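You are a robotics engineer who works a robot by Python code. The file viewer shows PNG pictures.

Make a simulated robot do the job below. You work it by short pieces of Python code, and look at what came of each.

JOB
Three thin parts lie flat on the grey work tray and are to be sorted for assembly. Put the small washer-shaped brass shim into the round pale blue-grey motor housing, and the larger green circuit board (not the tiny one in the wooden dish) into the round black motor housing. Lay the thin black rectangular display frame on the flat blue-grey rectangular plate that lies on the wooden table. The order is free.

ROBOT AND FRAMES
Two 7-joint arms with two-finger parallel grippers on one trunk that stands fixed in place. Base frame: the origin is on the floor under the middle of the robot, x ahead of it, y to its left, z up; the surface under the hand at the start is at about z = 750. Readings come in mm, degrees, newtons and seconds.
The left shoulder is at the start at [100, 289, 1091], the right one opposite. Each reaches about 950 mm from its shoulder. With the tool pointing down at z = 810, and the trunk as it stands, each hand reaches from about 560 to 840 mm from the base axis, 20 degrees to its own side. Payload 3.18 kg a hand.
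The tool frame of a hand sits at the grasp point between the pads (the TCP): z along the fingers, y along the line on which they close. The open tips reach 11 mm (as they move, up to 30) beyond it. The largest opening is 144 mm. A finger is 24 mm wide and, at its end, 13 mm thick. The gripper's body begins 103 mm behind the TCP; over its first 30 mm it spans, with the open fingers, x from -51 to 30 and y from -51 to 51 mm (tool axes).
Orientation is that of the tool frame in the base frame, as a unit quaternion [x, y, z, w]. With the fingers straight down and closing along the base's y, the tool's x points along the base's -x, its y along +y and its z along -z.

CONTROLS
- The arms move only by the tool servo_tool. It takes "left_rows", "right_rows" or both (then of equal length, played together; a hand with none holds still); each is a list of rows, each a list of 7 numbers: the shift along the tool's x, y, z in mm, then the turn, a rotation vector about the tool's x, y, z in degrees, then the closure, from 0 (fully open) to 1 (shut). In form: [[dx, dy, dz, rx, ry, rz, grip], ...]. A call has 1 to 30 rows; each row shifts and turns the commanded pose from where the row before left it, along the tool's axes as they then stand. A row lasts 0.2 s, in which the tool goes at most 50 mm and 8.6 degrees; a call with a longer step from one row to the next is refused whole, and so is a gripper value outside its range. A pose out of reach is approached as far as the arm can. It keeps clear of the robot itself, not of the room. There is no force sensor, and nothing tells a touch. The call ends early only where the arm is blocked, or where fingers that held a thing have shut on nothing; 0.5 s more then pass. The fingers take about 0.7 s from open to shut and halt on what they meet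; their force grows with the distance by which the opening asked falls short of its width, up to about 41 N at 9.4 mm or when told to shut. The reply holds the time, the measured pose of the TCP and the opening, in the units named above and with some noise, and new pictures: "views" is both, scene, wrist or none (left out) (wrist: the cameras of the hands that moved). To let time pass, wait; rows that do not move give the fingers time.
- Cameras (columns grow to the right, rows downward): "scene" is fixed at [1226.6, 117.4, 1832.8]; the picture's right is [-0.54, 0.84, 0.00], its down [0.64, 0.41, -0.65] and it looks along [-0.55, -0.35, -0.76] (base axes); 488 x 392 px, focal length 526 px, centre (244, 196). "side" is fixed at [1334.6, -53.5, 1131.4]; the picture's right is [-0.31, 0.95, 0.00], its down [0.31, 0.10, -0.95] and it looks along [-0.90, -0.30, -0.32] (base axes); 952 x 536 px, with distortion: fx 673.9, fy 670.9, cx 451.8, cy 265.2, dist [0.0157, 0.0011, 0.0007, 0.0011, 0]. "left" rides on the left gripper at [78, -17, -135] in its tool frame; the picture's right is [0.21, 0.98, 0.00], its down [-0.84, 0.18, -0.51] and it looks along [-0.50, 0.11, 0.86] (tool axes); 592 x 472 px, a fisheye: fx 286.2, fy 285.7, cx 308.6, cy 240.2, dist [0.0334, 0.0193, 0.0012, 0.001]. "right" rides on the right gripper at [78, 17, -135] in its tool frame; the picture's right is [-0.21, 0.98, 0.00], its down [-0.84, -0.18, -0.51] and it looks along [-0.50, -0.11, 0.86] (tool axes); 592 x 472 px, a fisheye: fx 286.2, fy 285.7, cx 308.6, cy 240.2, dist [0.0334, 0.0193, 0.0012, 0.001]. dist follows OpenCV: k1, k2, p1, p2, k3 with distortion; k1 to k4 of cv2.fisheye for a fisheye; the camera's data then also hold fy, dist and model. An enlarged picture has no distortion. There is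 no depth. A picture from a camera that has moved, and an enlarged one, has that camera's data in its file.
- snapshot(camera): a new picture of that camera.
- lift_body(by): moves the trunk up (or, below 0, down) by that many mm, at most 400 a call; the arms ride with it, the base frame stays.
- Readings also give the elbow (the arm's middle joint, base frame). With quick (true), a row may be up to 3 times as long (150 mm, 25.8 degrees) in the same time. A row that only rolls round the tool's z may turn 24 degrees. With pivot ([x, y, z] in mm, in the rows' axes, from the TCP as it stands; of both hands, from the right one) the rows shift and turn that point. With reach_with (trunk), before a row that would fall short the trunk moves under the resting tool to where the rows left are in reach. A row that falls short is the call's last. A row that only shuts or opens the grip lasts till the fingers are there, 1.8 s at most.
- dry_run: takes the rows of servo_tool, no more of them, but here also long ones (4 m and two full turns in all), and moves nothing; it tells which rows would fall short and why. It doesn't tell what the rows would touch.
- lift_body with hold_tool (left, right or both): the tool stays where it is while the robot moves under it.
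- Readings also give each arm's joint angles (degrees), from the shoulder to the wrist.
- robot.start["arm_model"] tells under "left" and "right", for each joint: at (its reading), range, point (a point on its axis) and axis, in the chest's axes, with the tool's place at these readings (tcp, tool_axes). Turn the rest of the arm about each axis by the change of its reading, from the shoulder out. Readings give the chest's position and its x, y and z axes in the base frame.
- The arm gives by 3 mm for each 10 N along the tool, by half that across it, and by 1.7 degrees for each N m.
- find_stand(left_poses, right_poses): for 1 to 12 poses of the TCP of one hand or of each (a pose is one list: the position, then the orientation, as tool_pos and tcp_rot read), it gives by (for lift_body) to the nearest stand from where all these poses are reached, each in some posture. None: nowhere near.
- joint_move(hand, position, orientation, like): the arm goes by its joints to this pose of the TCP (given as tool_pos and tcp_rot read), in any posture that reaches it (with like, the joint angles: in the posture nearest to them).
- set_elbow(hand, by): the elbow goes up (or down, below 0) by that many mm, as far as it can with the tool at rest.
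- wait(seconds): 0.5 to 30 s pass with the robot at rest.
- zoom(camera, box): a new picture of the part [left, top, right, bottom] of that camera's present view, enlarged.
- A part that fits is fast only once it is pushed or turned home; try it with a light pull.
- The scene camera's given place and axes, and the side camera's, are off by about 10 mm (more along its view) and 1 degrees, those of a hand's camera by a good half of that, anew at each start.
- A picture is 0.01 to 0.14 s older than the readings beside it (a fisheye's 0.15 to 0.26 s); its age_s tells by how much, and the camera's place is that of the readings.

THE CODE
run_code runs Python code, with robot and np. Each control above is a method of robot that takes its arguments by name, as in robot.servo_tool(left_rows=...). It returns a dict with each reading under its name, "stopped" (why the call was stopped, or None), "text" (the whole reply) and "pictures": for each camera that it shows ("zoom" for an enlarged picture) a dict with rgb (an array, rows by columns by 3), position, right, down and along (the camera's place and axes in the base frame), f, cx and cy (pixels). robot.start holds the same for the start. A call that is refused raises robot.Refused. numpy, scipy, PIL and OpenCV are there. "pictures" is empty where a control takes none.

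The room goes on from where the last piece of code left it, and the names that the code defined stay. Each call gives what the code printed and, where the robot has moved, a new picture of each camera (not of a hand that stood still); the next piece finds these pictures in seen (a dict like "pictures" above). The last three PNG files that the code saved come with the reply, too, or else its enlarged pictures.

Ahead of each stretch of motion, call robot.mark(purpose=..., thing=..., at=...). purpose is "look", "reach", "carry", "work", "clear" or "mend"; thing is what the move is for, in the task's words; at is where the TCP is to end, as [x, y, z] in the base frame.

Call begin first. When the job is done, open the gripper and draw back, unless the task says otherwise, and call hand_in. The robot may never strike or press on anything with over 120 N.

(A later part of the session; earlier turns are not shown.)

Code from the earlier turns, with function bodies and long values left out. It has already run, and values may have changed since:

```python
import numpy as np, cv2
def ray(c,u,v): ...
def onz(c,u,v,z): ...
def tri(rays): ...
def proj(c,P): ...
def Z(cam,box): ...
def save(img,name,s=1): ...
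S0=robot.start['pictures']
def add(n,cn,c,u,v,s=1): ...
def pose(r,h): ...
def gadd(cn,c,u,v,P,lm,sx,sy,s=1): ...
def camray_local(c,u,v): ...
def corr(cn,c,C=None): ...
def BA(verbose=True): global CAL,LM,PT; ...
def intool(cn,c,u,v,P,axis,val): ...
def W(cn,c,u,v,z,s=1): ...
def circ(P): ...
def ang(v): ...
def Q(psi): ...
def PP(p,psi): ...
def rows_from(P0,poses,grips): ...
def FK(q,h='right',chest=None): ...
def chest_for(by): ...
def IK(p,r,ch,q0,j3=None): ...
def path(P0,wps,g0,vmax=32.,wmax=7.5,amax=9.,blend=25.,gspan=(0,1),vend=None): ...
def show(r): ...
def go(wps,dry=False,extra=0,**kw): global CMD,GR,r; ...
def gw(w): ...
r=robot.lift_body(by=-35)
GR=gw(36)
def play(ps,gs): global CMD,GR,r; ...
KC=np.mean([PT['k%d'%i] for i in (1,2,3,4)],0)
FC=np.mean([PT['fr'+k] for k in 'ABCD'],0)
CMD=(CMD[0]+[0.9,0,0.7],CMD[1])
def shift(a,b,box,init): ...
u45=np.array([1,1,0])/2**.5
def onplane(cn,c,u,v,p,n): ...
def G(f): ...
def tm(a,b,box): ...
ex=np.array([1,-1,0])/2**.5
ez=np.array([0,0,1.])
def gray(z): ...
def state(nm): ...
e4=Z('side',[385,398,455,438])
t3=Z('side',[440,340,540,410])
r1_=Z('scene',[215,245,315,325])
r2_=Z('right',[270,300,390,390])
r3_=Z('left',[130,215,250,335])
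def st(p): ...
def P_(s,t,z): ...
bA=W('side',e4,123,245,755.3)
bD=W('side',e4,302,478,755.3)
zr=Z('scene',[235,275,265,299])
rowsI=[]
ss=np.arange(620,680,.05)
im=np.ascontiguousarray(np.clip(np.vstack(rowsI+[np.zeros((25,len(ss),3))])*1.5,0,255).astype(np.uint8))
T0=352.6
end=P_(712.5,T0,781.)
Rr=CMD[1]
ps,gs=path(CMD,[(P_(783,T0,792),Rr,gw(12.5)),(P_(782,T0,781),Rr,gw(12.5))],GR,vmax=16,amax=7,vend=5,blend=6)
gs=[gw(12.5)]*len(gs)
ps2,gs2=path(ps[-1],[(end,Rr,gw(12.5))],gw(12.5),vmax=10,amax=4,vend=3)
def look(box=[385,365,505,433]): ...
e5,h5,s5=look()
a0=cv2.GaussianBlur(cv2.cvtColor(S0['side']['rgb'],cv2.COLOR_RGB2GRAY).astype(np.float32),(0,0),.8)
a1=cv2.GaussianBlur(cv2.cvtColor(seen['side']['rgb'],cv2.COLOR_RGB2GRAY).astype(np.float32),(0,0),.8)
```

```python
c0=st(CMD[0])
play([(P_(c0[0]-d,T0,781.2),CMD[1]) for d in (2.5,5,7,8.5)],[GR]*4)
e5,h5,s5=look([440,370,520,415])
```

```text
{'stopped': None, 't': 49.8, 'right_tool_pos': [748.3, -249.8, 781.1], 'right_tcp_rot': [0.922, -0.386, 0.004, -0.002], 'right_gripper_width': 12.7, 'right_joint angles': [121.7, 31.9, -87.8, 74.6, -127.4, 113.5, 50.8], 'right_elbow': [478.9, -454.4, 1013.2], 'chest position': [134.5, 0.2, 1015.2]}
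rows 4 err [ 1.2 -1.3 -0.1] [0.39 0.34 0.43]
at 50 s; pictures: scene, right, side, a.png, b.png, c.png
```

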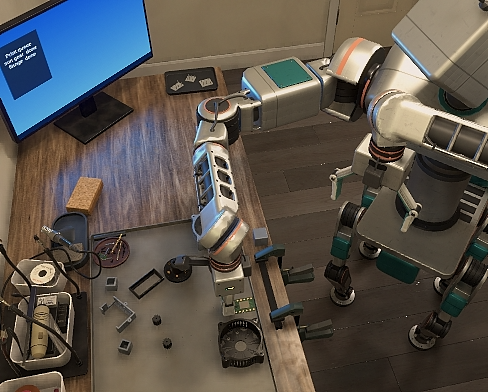

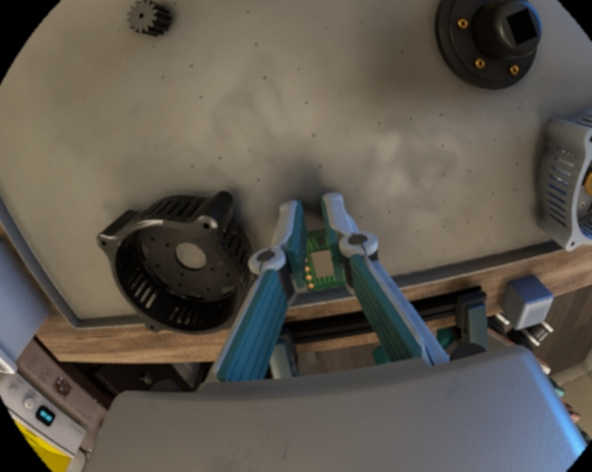

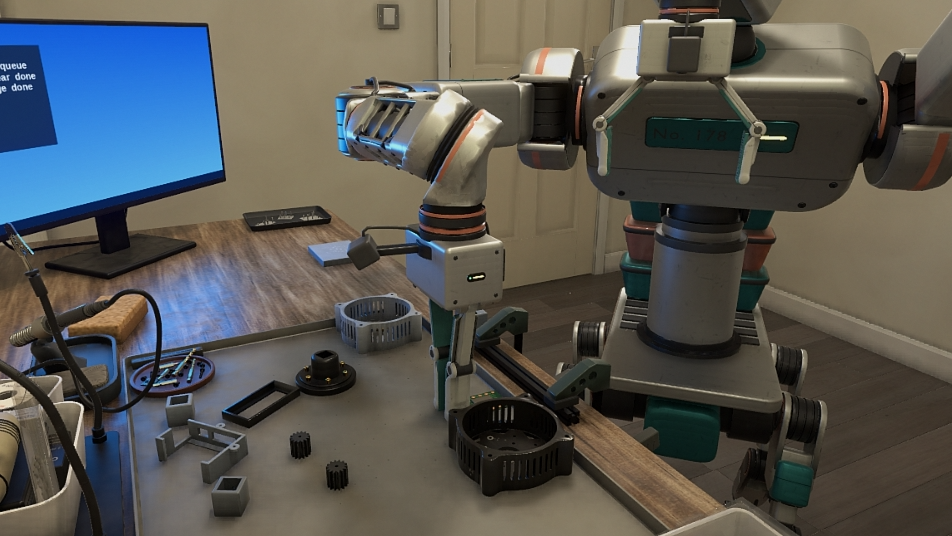

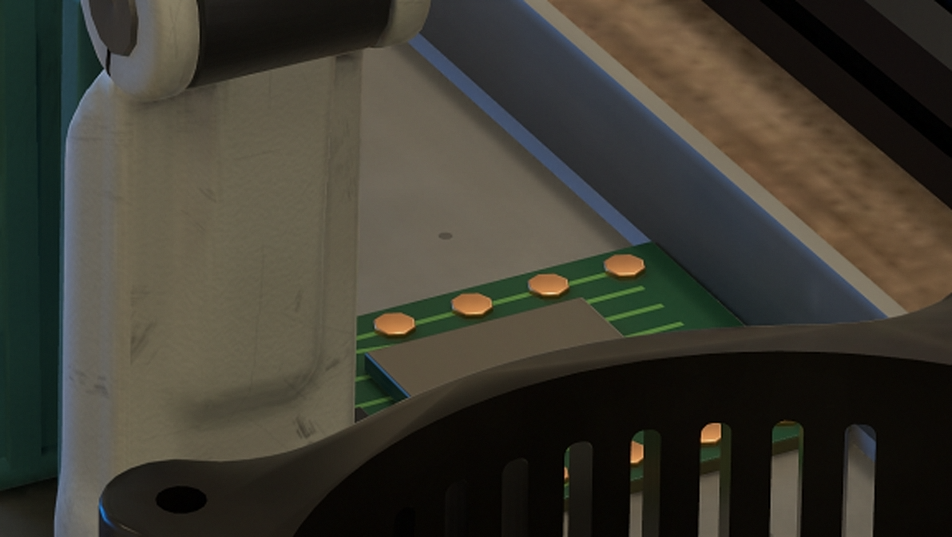

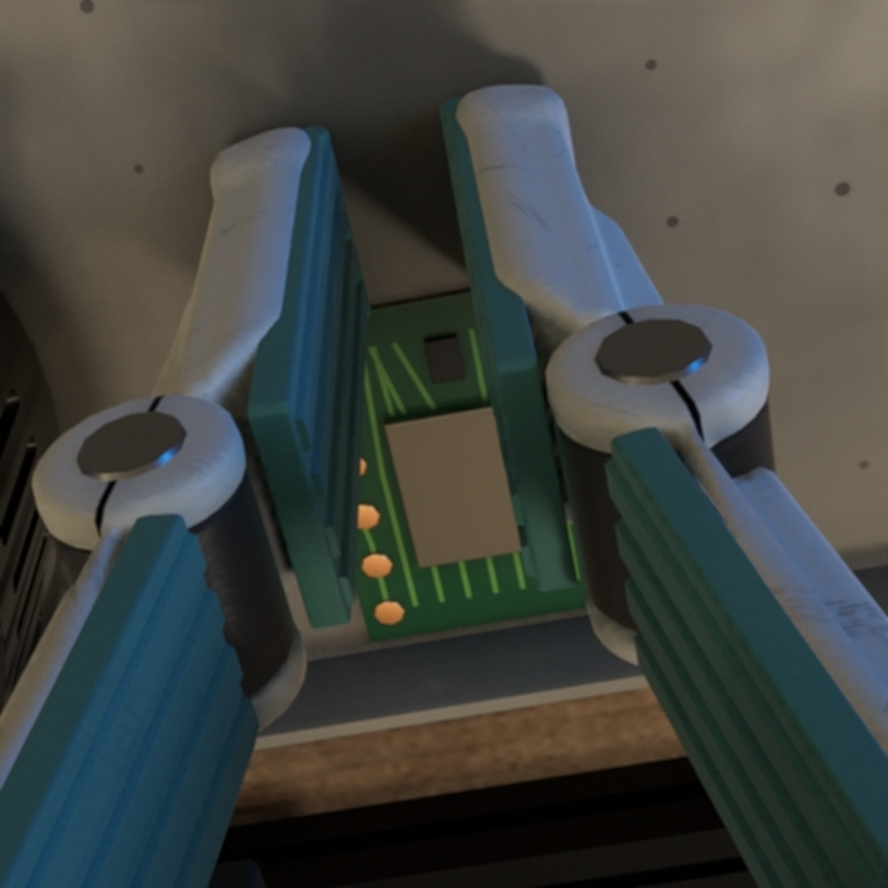

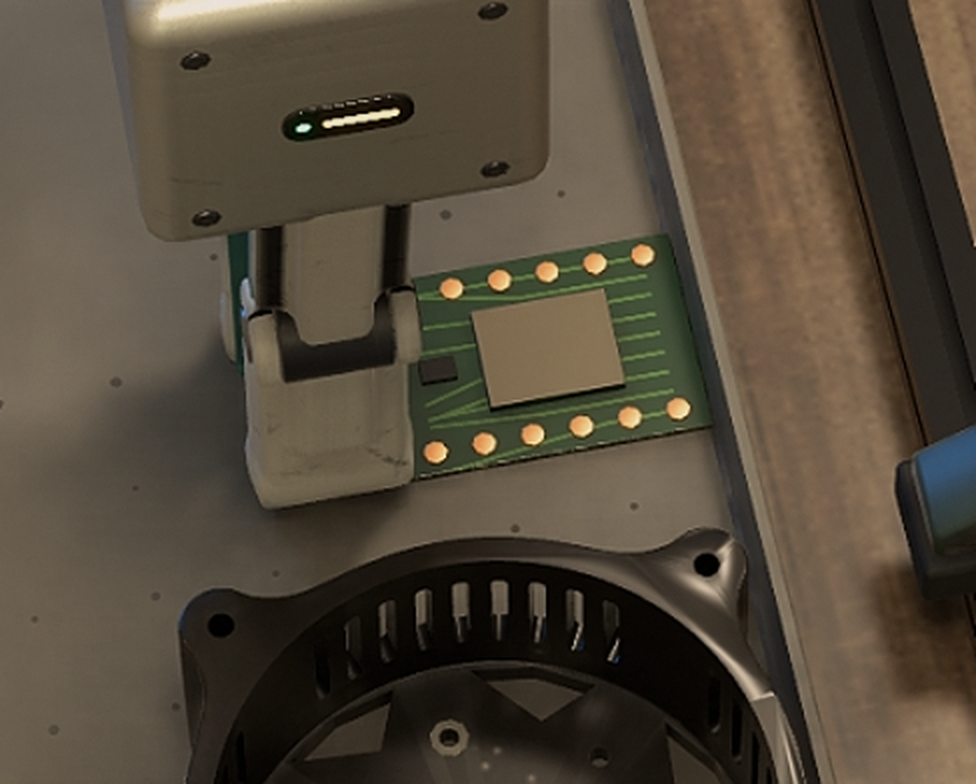

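```python
c0=st(CMD[0]);print(c0)
def arc(b,extra): 
    b=np.radians(b);return P_(c0[0]-49.8*(1-np.cos(b))+1.2*np.sin(b)-extra,T0,783.5+49.8*np.sin(b))
ps=[arc(b,e) for b,e in ((5,.5),(17,1.0),(29,1.3),(40,1.5),(48,1.7))]
ps+=[ps[-1]+P_(-4,0,1)]
robot.mark(purpose='work',thing='larger green circuit board',at=[float(x) for x in ps[-1].round(1)])
play([(p,CMD[1]) for p in ps],[GR]*len(ps))
e5,h5,s5=look([420,335,560,414])
```

```text
[704.  352.6 781.2]
{'stopped': None, 't': 52.1, 'right_tool_pos': [732.4, -234.3, 820.3], 'right_tcp_rot': [0.922, -0.386, 0.003, -0.002], 'right_gripper_width': 12.7, 'right_joint angles': [125.5, 31.9, -87.6, 78.0, -126.5, 117.6, 52.2], 'right_elbow': [478.7, -456.1, 1035.1], 'chest position': [134.8, 0.2, 1015.1]}
rows 6 err [ 0.3 -0.9 -1.2] [0.34 0.23 0.43]
at 52 s; pictures: scene, right, side, a.png, b.png, c.png
```

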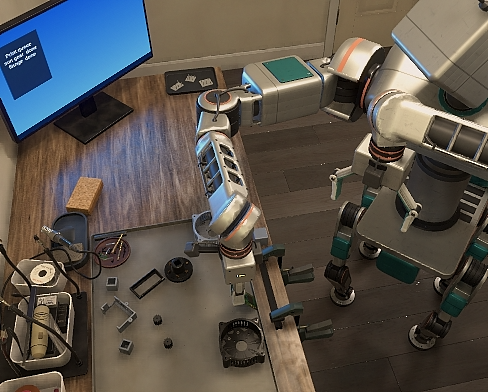

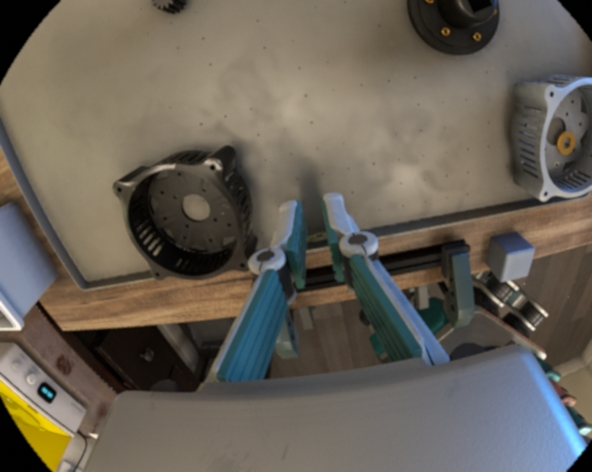

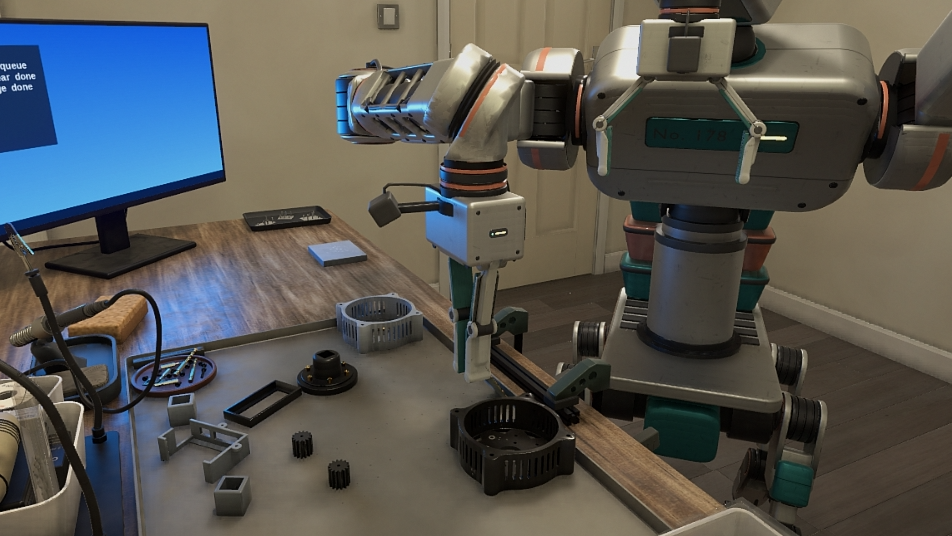

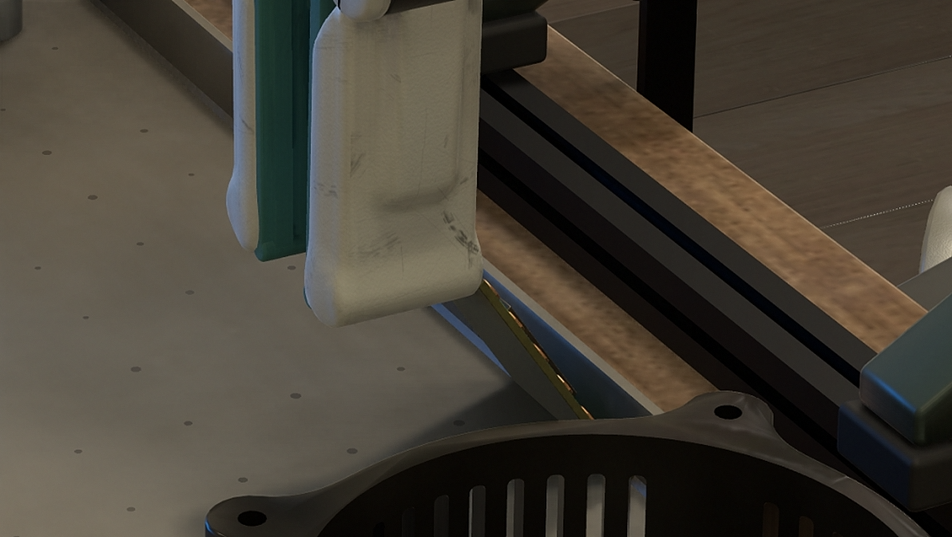

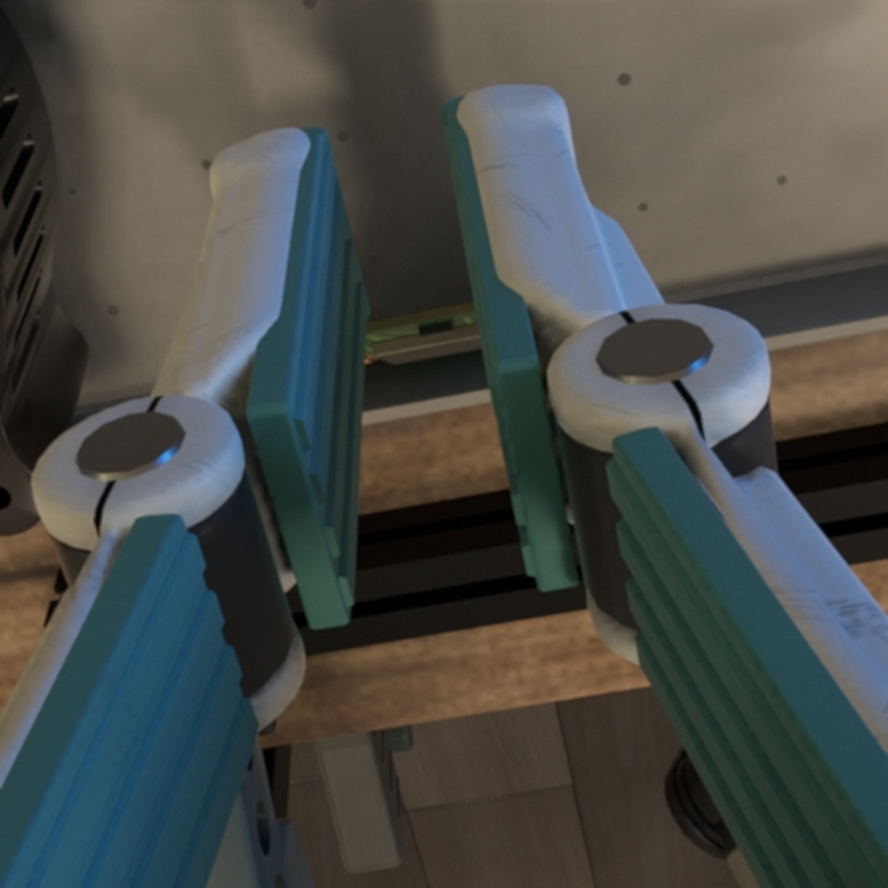

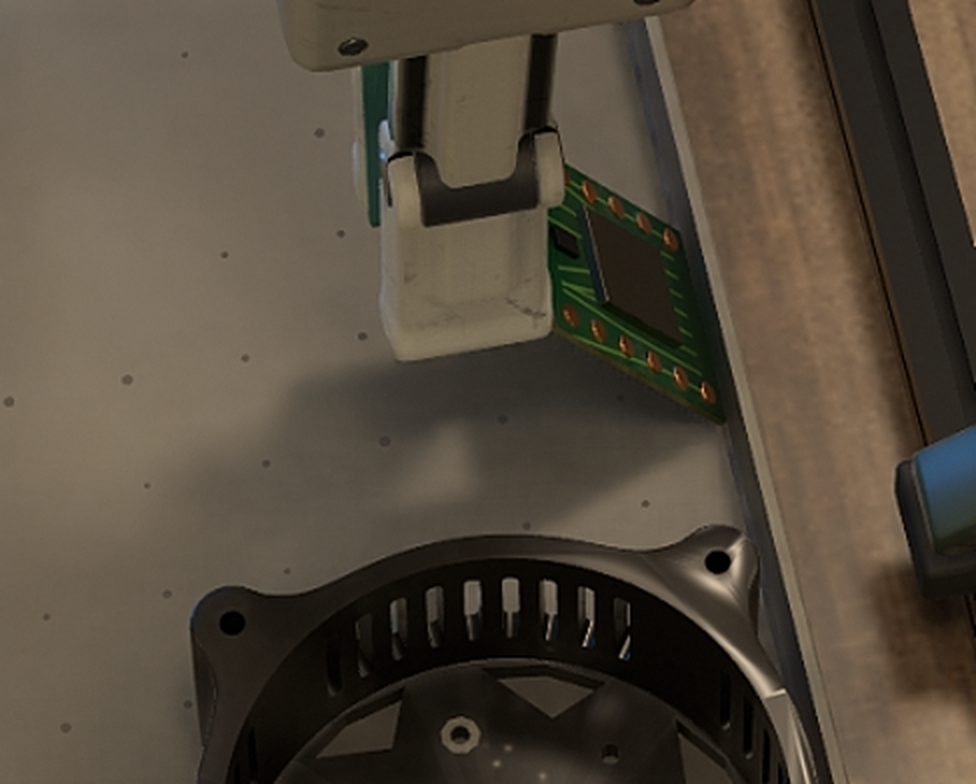

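```python
print('k1,k2 shift',(st(W('scene',s5,232,623,791.05,2))-st(PT['k1'])).round(1),(st(W('scene',s5,717,562,791.05,2))-st(PT['k2'])).round(1))
print('foot',[st(W('scene',s5,*uv,754.8,2)).round(1) for uv in [(680,231),(723,421)]])
tn=369.6
pe=[st(onplane('side',e5,*uv,P_(0,tn,0),u45)) for uv in [(484,284),(587,418)]];print('near edge',np.round(pe,1),np.degrees(np.arctan2(pe[0][2]-pe[1][2],pe[0][0]-pe[1][0])))
print('tcp',st(np.array(r['right_tool_pos'])).round(1),'cmd',st(CMD[0]).round(1))
P8=pose(r,'right');print('top edge in tool',intool('right',h5,420/1.5,312/1.5,P8,0,-11.5))
l5=Z('left',[135,205,215,285]);save(l5['rgb'],'a.png',1.5);print({k:v for k,v in l5.items() if k!='rgb'})
```

```text
k1,k2 shift [-3.2  0.4  0.1] [-3.2  0.1 -0.1]
foot [array([642.5, 333.6, 754.8]), array([643. , 369.2, 754.8])]
near edge [[670.2 369.6 795.5]
 [651.3 369.6 767.6]] 55.94287724632972
tcp [683.6 352.2 820.3] cmd [682.7 352.6 821.5]
top edge in tool [-11.5  -1.   22.9]
{'position': array([ 413.3,  -74.8, 1109.9]), 'right': array([-0.2113,  0.9775,  0.001 ]), 'down': array([0.8444, 0.182 , 0.5039]), 'along': array([ 0.4923,  0.1074, -0.8638]), 'f': 1696.6, 'cx': 1164.9, 'cy': 263.2, 'age_s': 0.222}
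at 52 s; pictures: a.png
```

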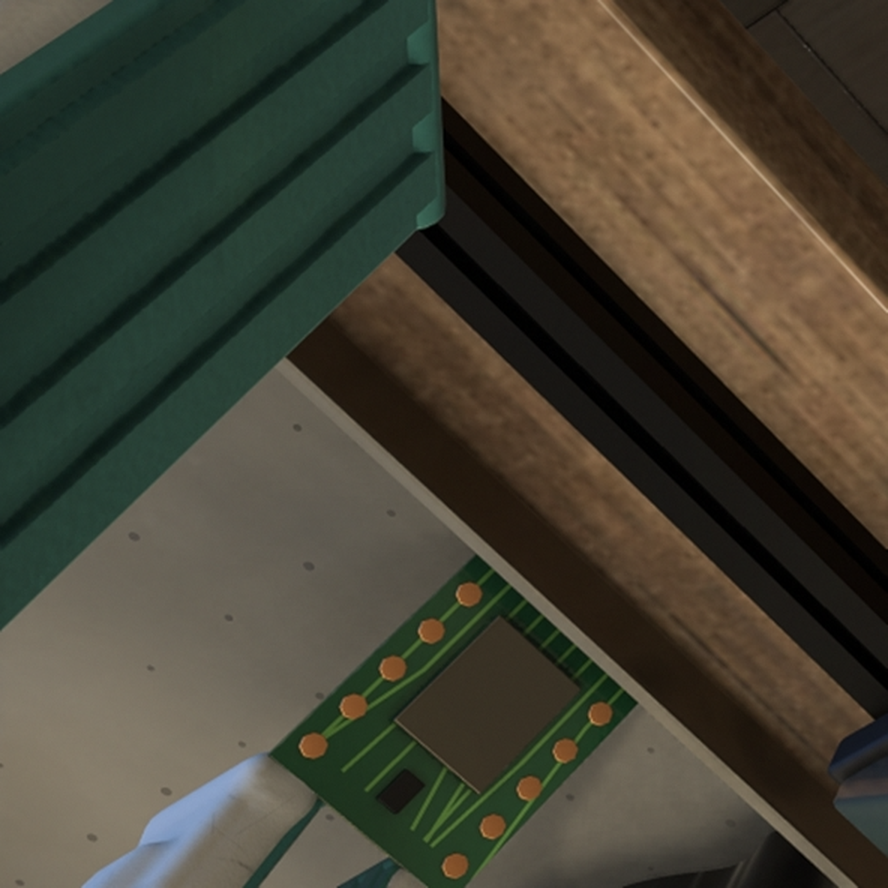

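```python
def hp(sc,tc,z,gam,w):
    Rq=Q(135+gam);return (P_(sc,tc,z)-Rq.apply([-11.5,w/2,0]),Rq)
seq=[(669.2,821,0,12.5),(666.2,818.5,0,19),(663.5,815,0,26),(661.7,812,3,32),(661,810,9,32)]
seq+=[(660.7,809,g,32) for g in (17,25,33,41,49,57,65,73,80,86,90)]
ps=[hp(s,345.5,z,g,w) for s,z,g,w in seq];gs=[gw(q[3]) for q in seq]
t=robot.dry_run(right_rows=rows_from(CMD,ps,gs))['text'];print(t)
robot.mark(purpose='reach',thing='larger green circuit board',at=[float(x) for x in ps[-1][0].round(1)])
if 'every' in t:
    play(ps,gs)
    e5,h5,s5=look([420,335,560,414])
```

```text
every row is in reach
{'stopped': None, 't': 55.7, 'right_tool_pos': [708.8, -204.1, 807.1], 'right_tcp_rot': [0.925, 0.379, 0.002, 0.002], 'right_gripper_width': 31.9, 'right_joint angles': [130.5, 30.9, -97.2, 83.4, -116.0, 108.3, -27.4], 'right_elbow': [478.2, -448.1, 1060.2], 'chest position': [134.9, 0.4, 1015.1]}
rows 16 err [ 0.5 -0.7 -1.9] [-0.3   0.12  0.44]
at 56 s; pictures: scene, right, side, a.png, b.png, c.png
```

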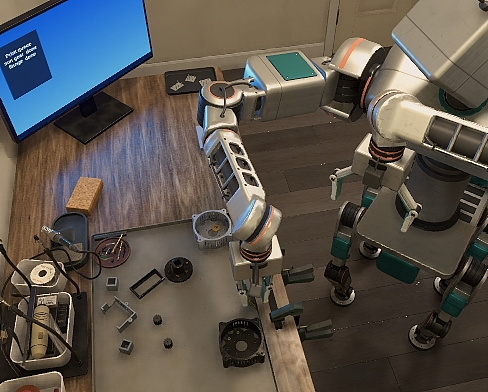

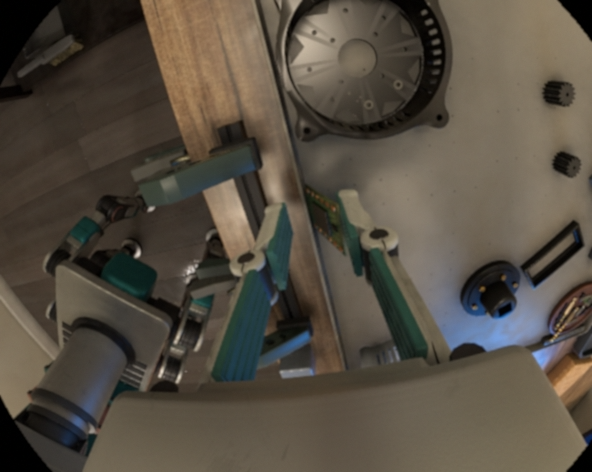

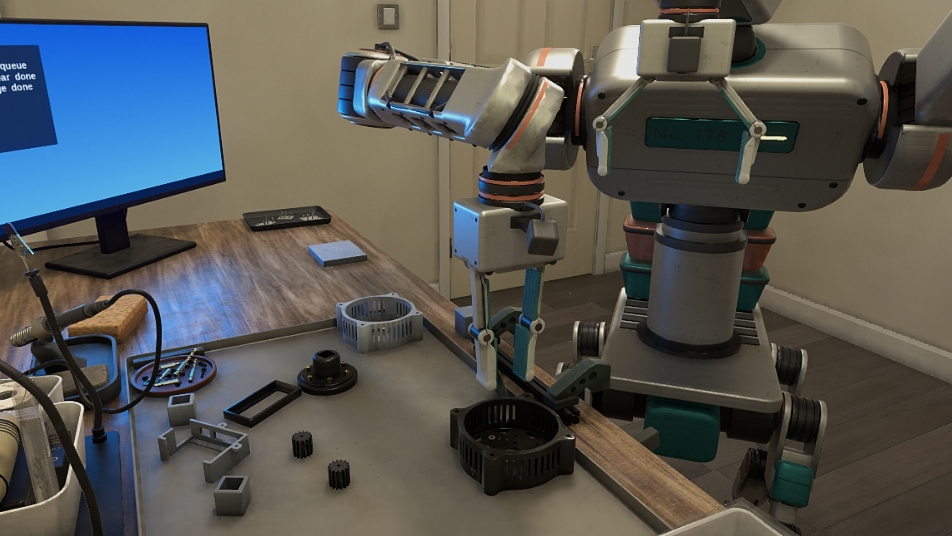

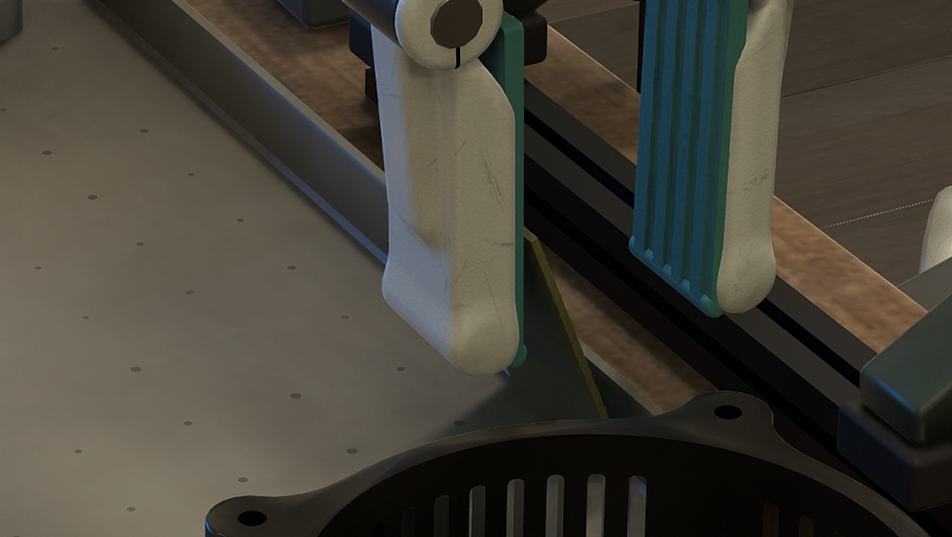

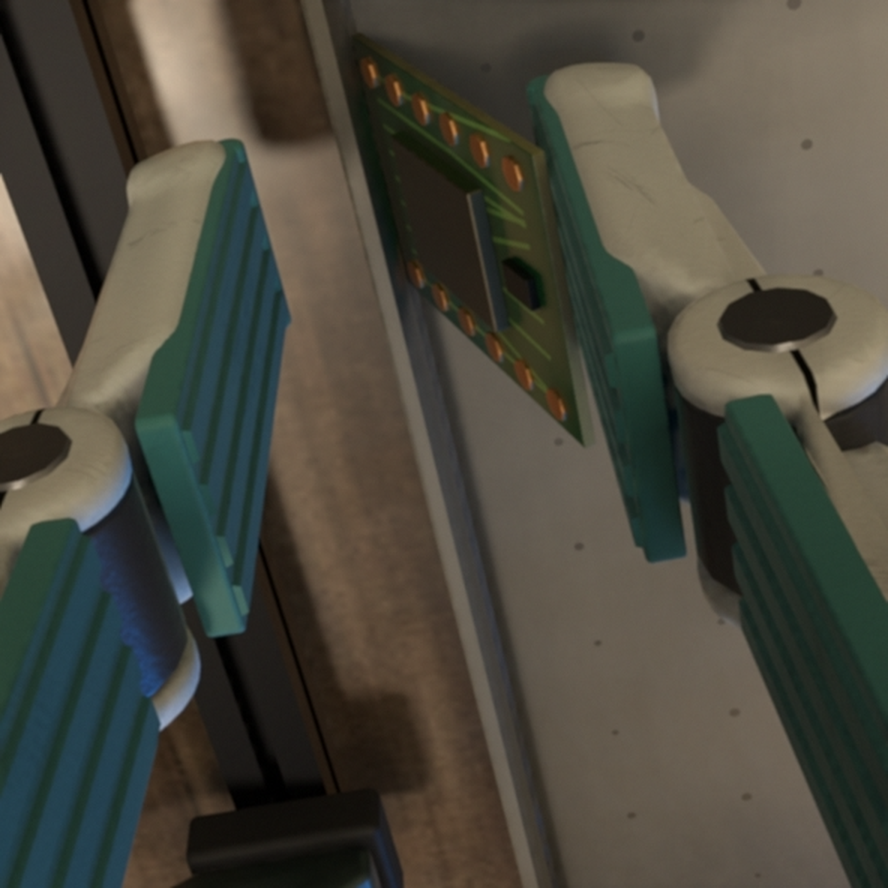

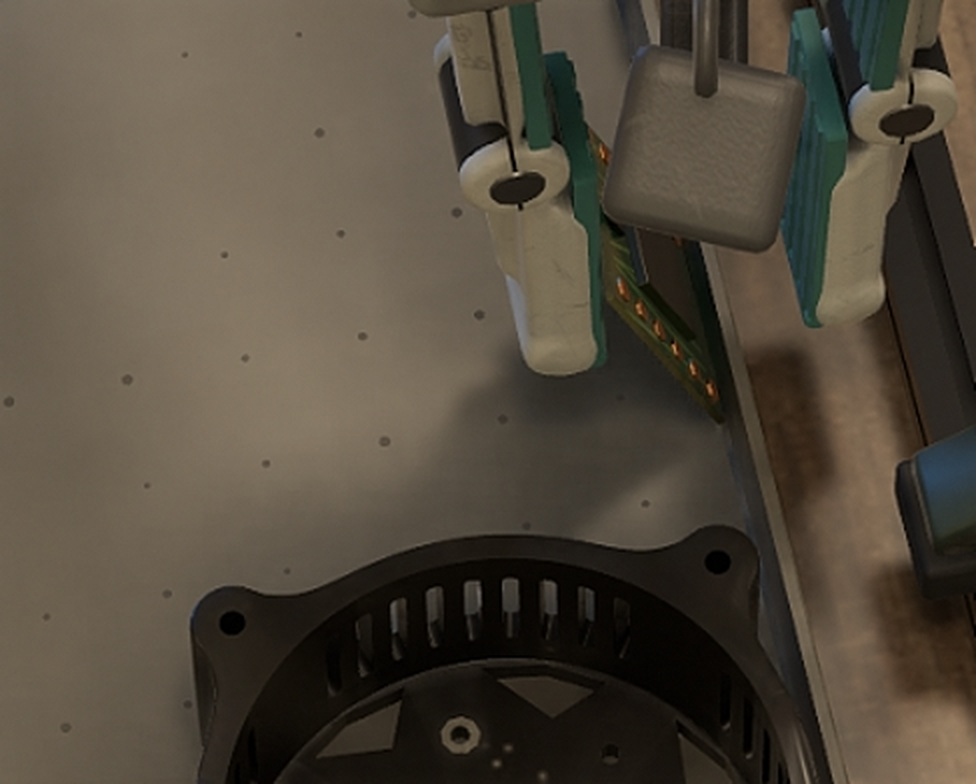

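```python
c0=st(CMD[0]);print(c0)
robot.mark(purpose='reach',thing='larger green circuit board',at=[float(x) for x in P_(*(c0+[1.5,-4.5,-5])).round(1)])
ps=[(P_(*(c0+d)),CMD[1]) for d in ([.5,-1.5,0],[1,-3,-2],[1.5,-4.5,-5],[1.5,-4.5,-5])]
play(ps,[gw(25),gw(18),gw(12.5),gw(0.6)])
e5,h5,s5=look([420,335,560,414])
```

```text
[644.7 357.  809. ]
{'stopped': None, 't': 57.2, 'right_tool_pos': [707.0, -208.0, 802.9], 'right_tcp_rot': [0.925, 0.379, 0.002, 0.002], 'right_gripper_width': 3.6, 'right_joint angles': [130.1, 31.7, -97.2, 84.3, -116.2, 107.9, -27.1], 'right_elbow': [473.7, -452.8, 1055.1], 'chest position': [134.9, 0.2, 1015.1]}
rows 4 err [ 0.8 -0.3 -1.1] [-0.3   0.12  0.44]
at 57 s; pictures: scene, right, side, a.png, b.png, c.png
```

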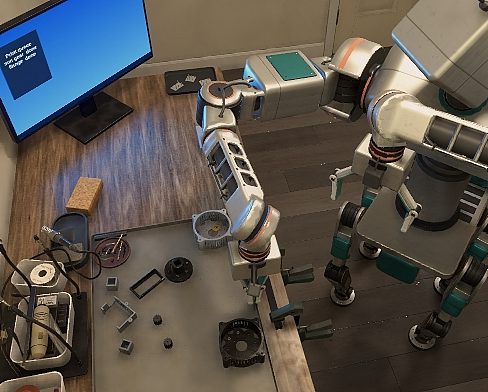

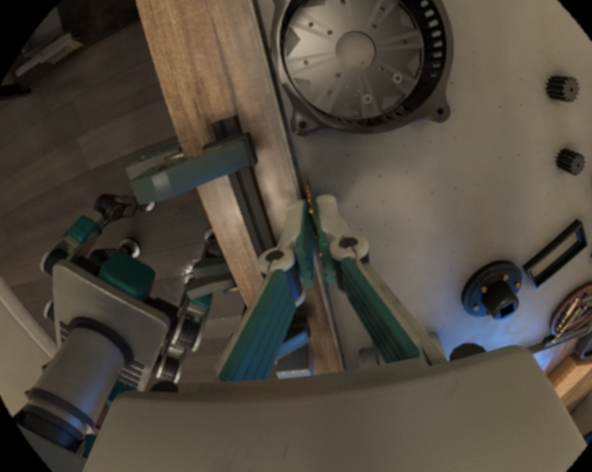

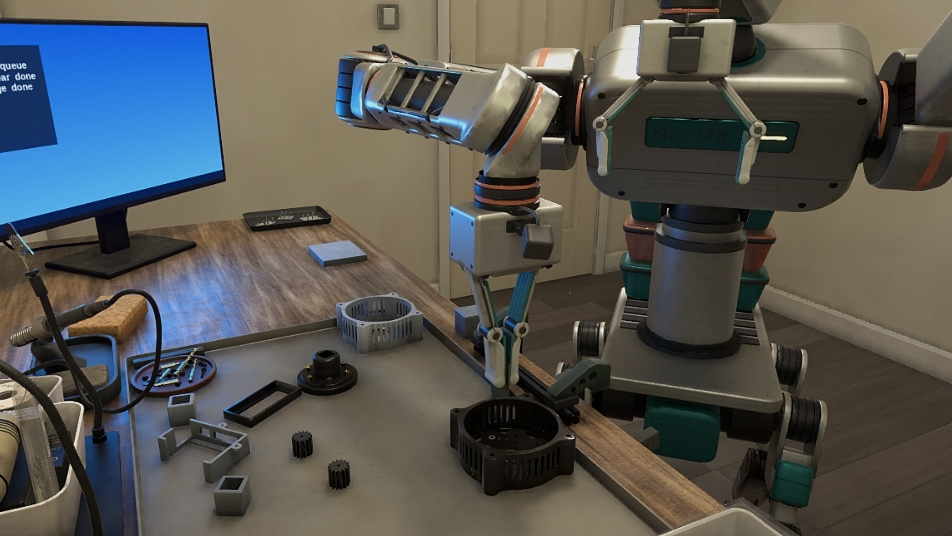

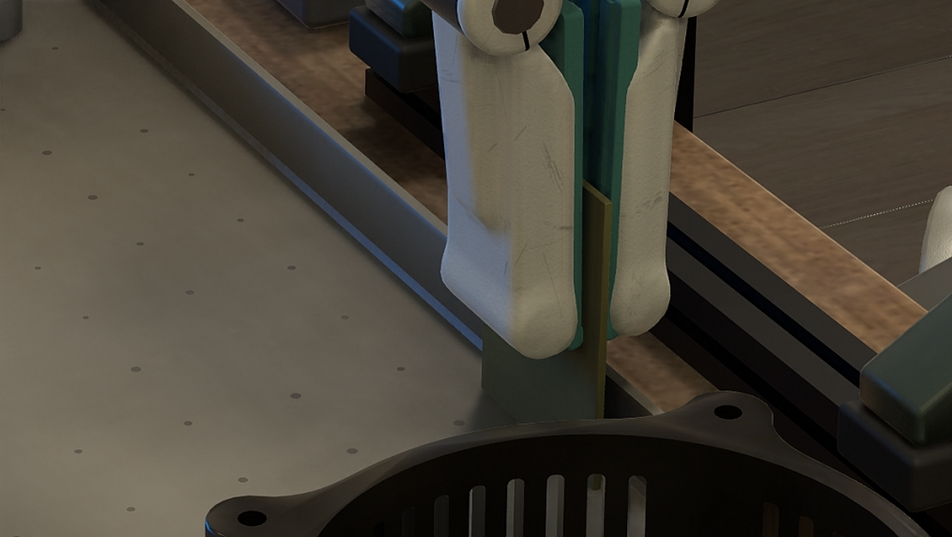

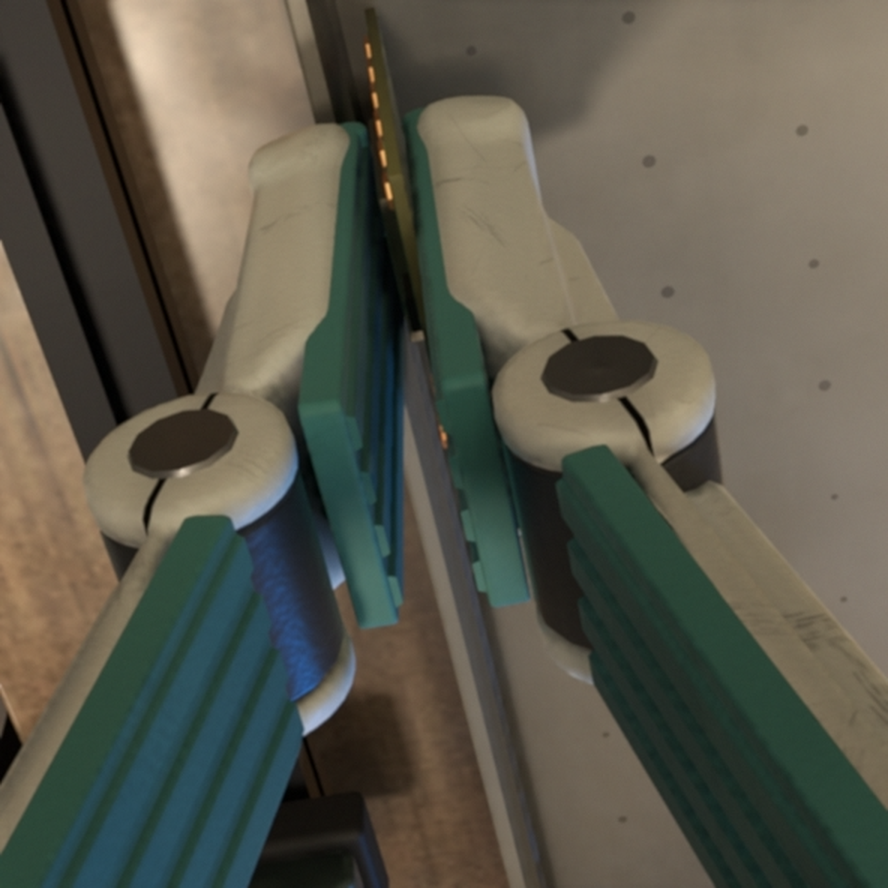

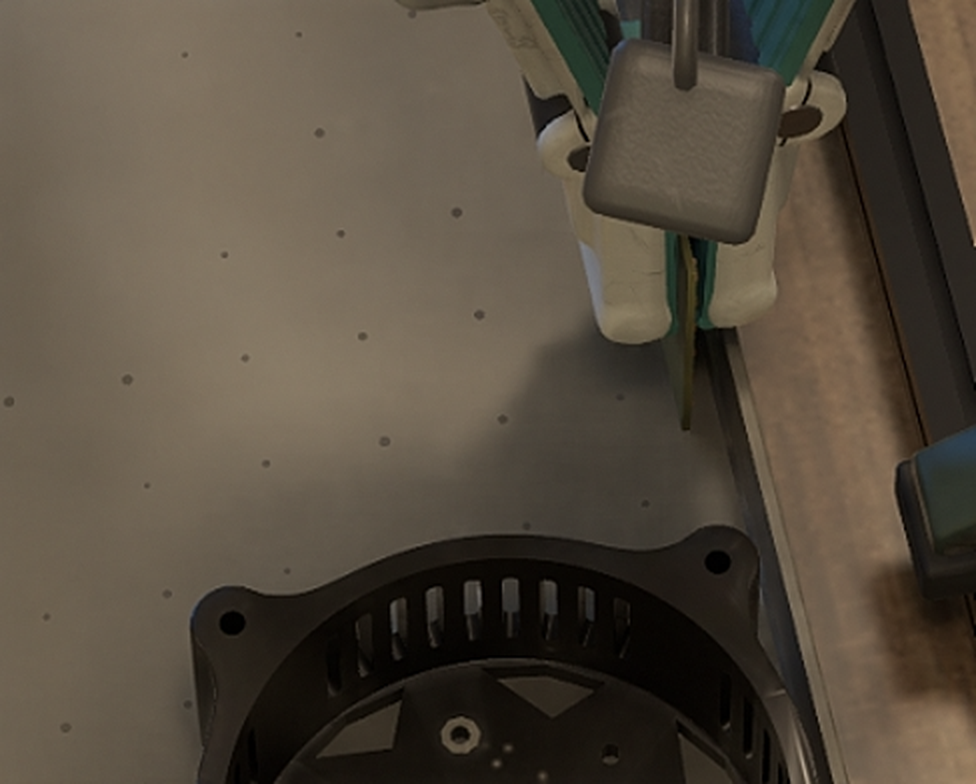

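```python
KC2=KC+P_(-3.2,0.25,0)
robot.mark(purpose='carry',thing='larger green circuit board',at=[float(KC2[0].round(1)),float(KC2[1].round(1)),803.])
p0=CMD[0].copy()
play([(p0+[0,0,d],CMD[1]) for d in (1.5,5,11)],[GR]*3)
e5,h5,s5=look([420,335,560,414])
```

```text
{'stopped': None, 't': 58.5, 'right_tool_pos': [707.1, -207.9, 813.6], 'right_tcp_rot': [0.925, 0.379, 0.002, 0.002], 'right_gripper_width': 3.6, 'right_joint angles': [131.2, 31.6, -97.2, 84.1, -115.8, 108.9, -27.7], 'right_elbow': [475.4, -451.8, 1061.4], 'chest position': [134.9, 0.2, 1015.0]}
rows 3 err [ 0.9 -0.2 -1.4] [-0.3   0.12  0.44]
at 58 s; pictures: scene, right, side, a.png, b.png, c.png
```

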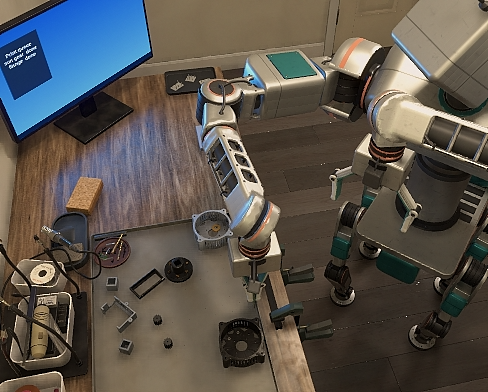

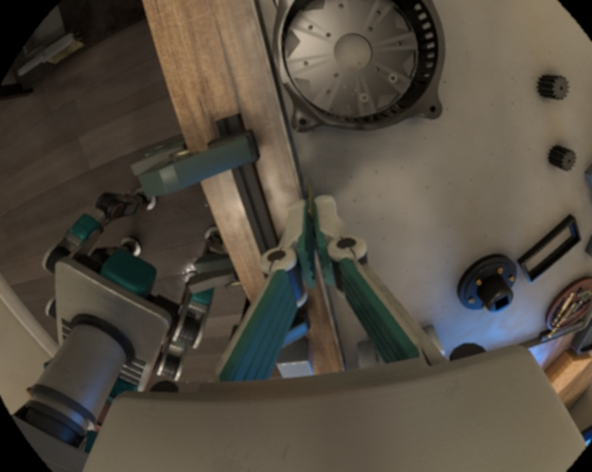

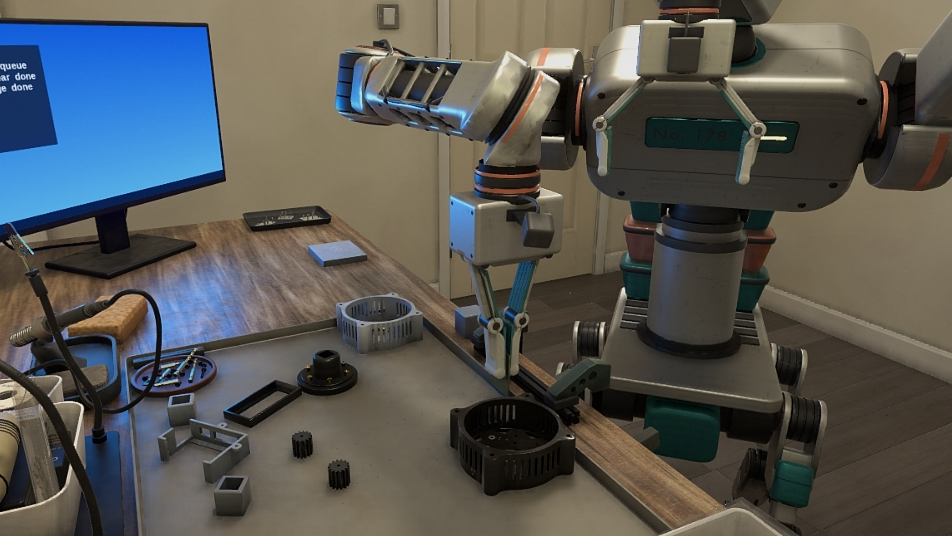

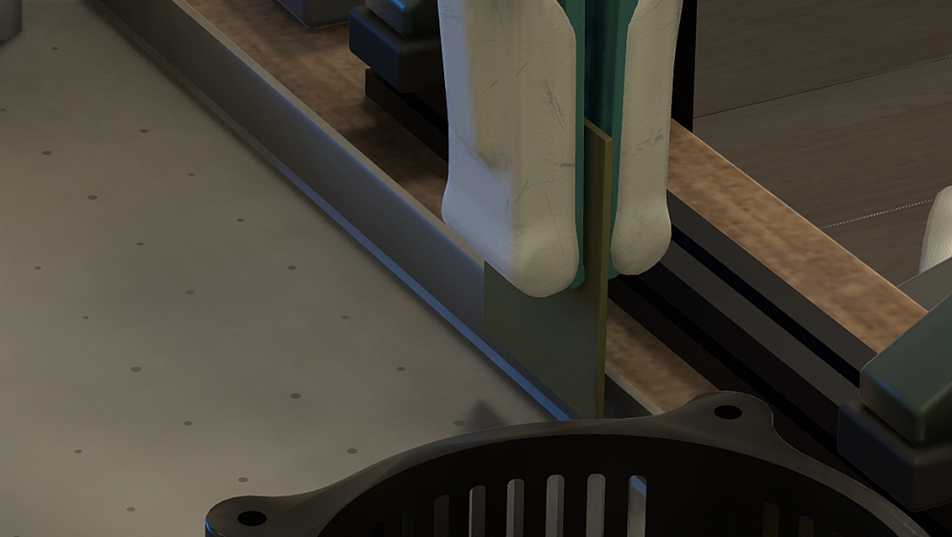

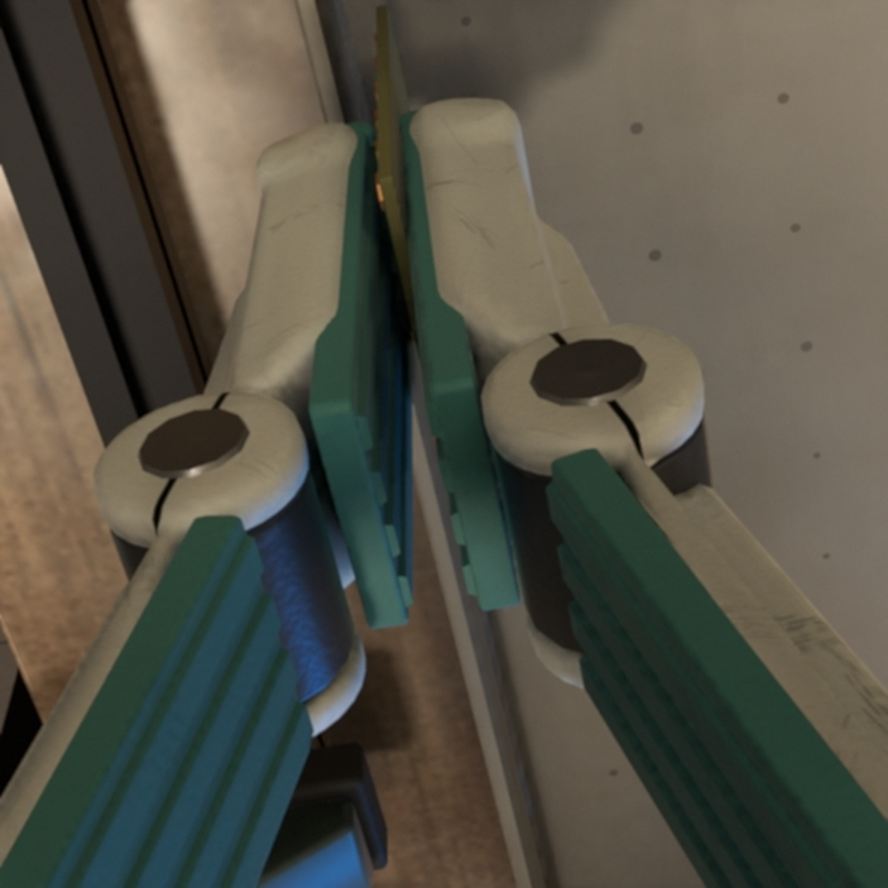

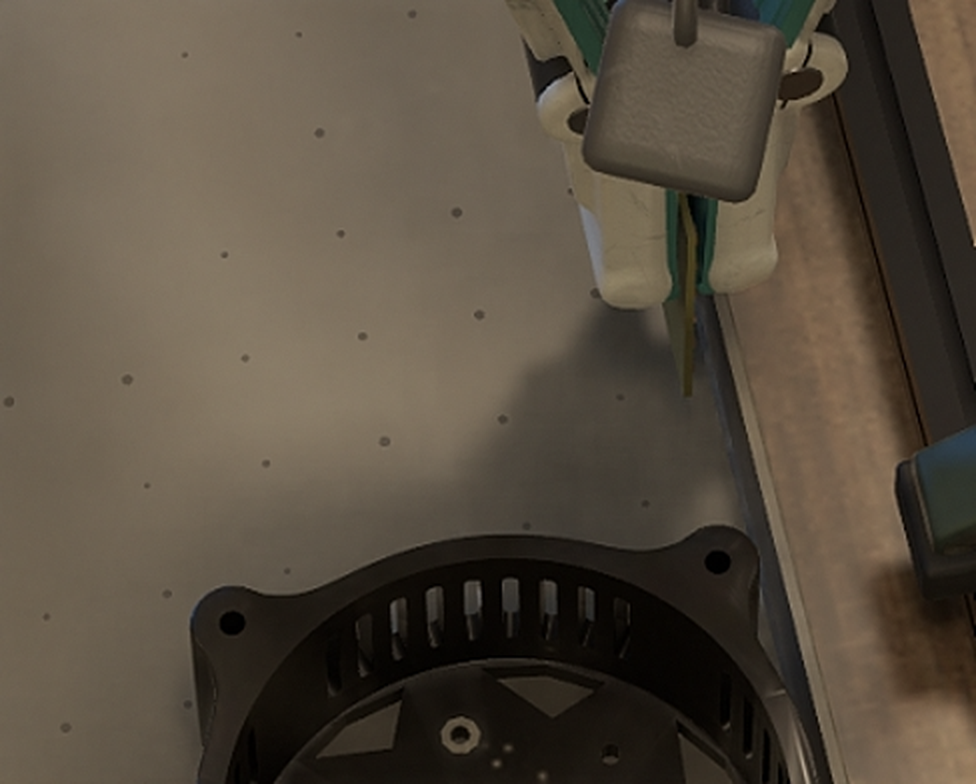

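```python
PSI=169
t=KC2+Q(PSI).apply([0.5,-20,0]);t[2]=808.5
t[:2]-=[1.0,0]
robot.mark(purpose='carry',thing='larger green circuit board',at=[float(x) for x in t.round(1)])
p0=CMD[0].copy()
go([([p0[0]+3,p0[1]-3,868],Q(222),GR),([t[0],t[1],868],Q(172),GR),(t,Q(PSI),GR)],vmax=24,wmax=8,amax=6,vend=4,blend=22)
P9=pose(r,'right')
e6=Z('side',[420,345,610,452]);h6=Z('right',[235,110,415,290]);s6=Z('scene',[195,300,285,372])
save(e6['rgb'],'a.png');save(h6['rgb'],'b.png',1.5);save(s6['rgb'],'c.png',2)
```

```text
{'stopped': None, 't': 62.2, 'right_tool_pos': [810.0, -155.6, 806.1], 'right_tcp_rot': [0.995, -0.098, 0.004, 0.001], 'right_gripper_width': 3.6, 'right_joint angles': [127.1, 9.9, -95.7, 44.6, -118.6, 111.4, 9.5], 'right_elbow': [513.2, -320.8, 1045.1], 'chest position': [134.8, 0.2, 1015.1]}
rows 17 err [ 0.1 -0.9 -2.4] [-0.07  0.47  0.25]
at 62 s; pictures: scene, right, side, a.png, b.png, c.png
```

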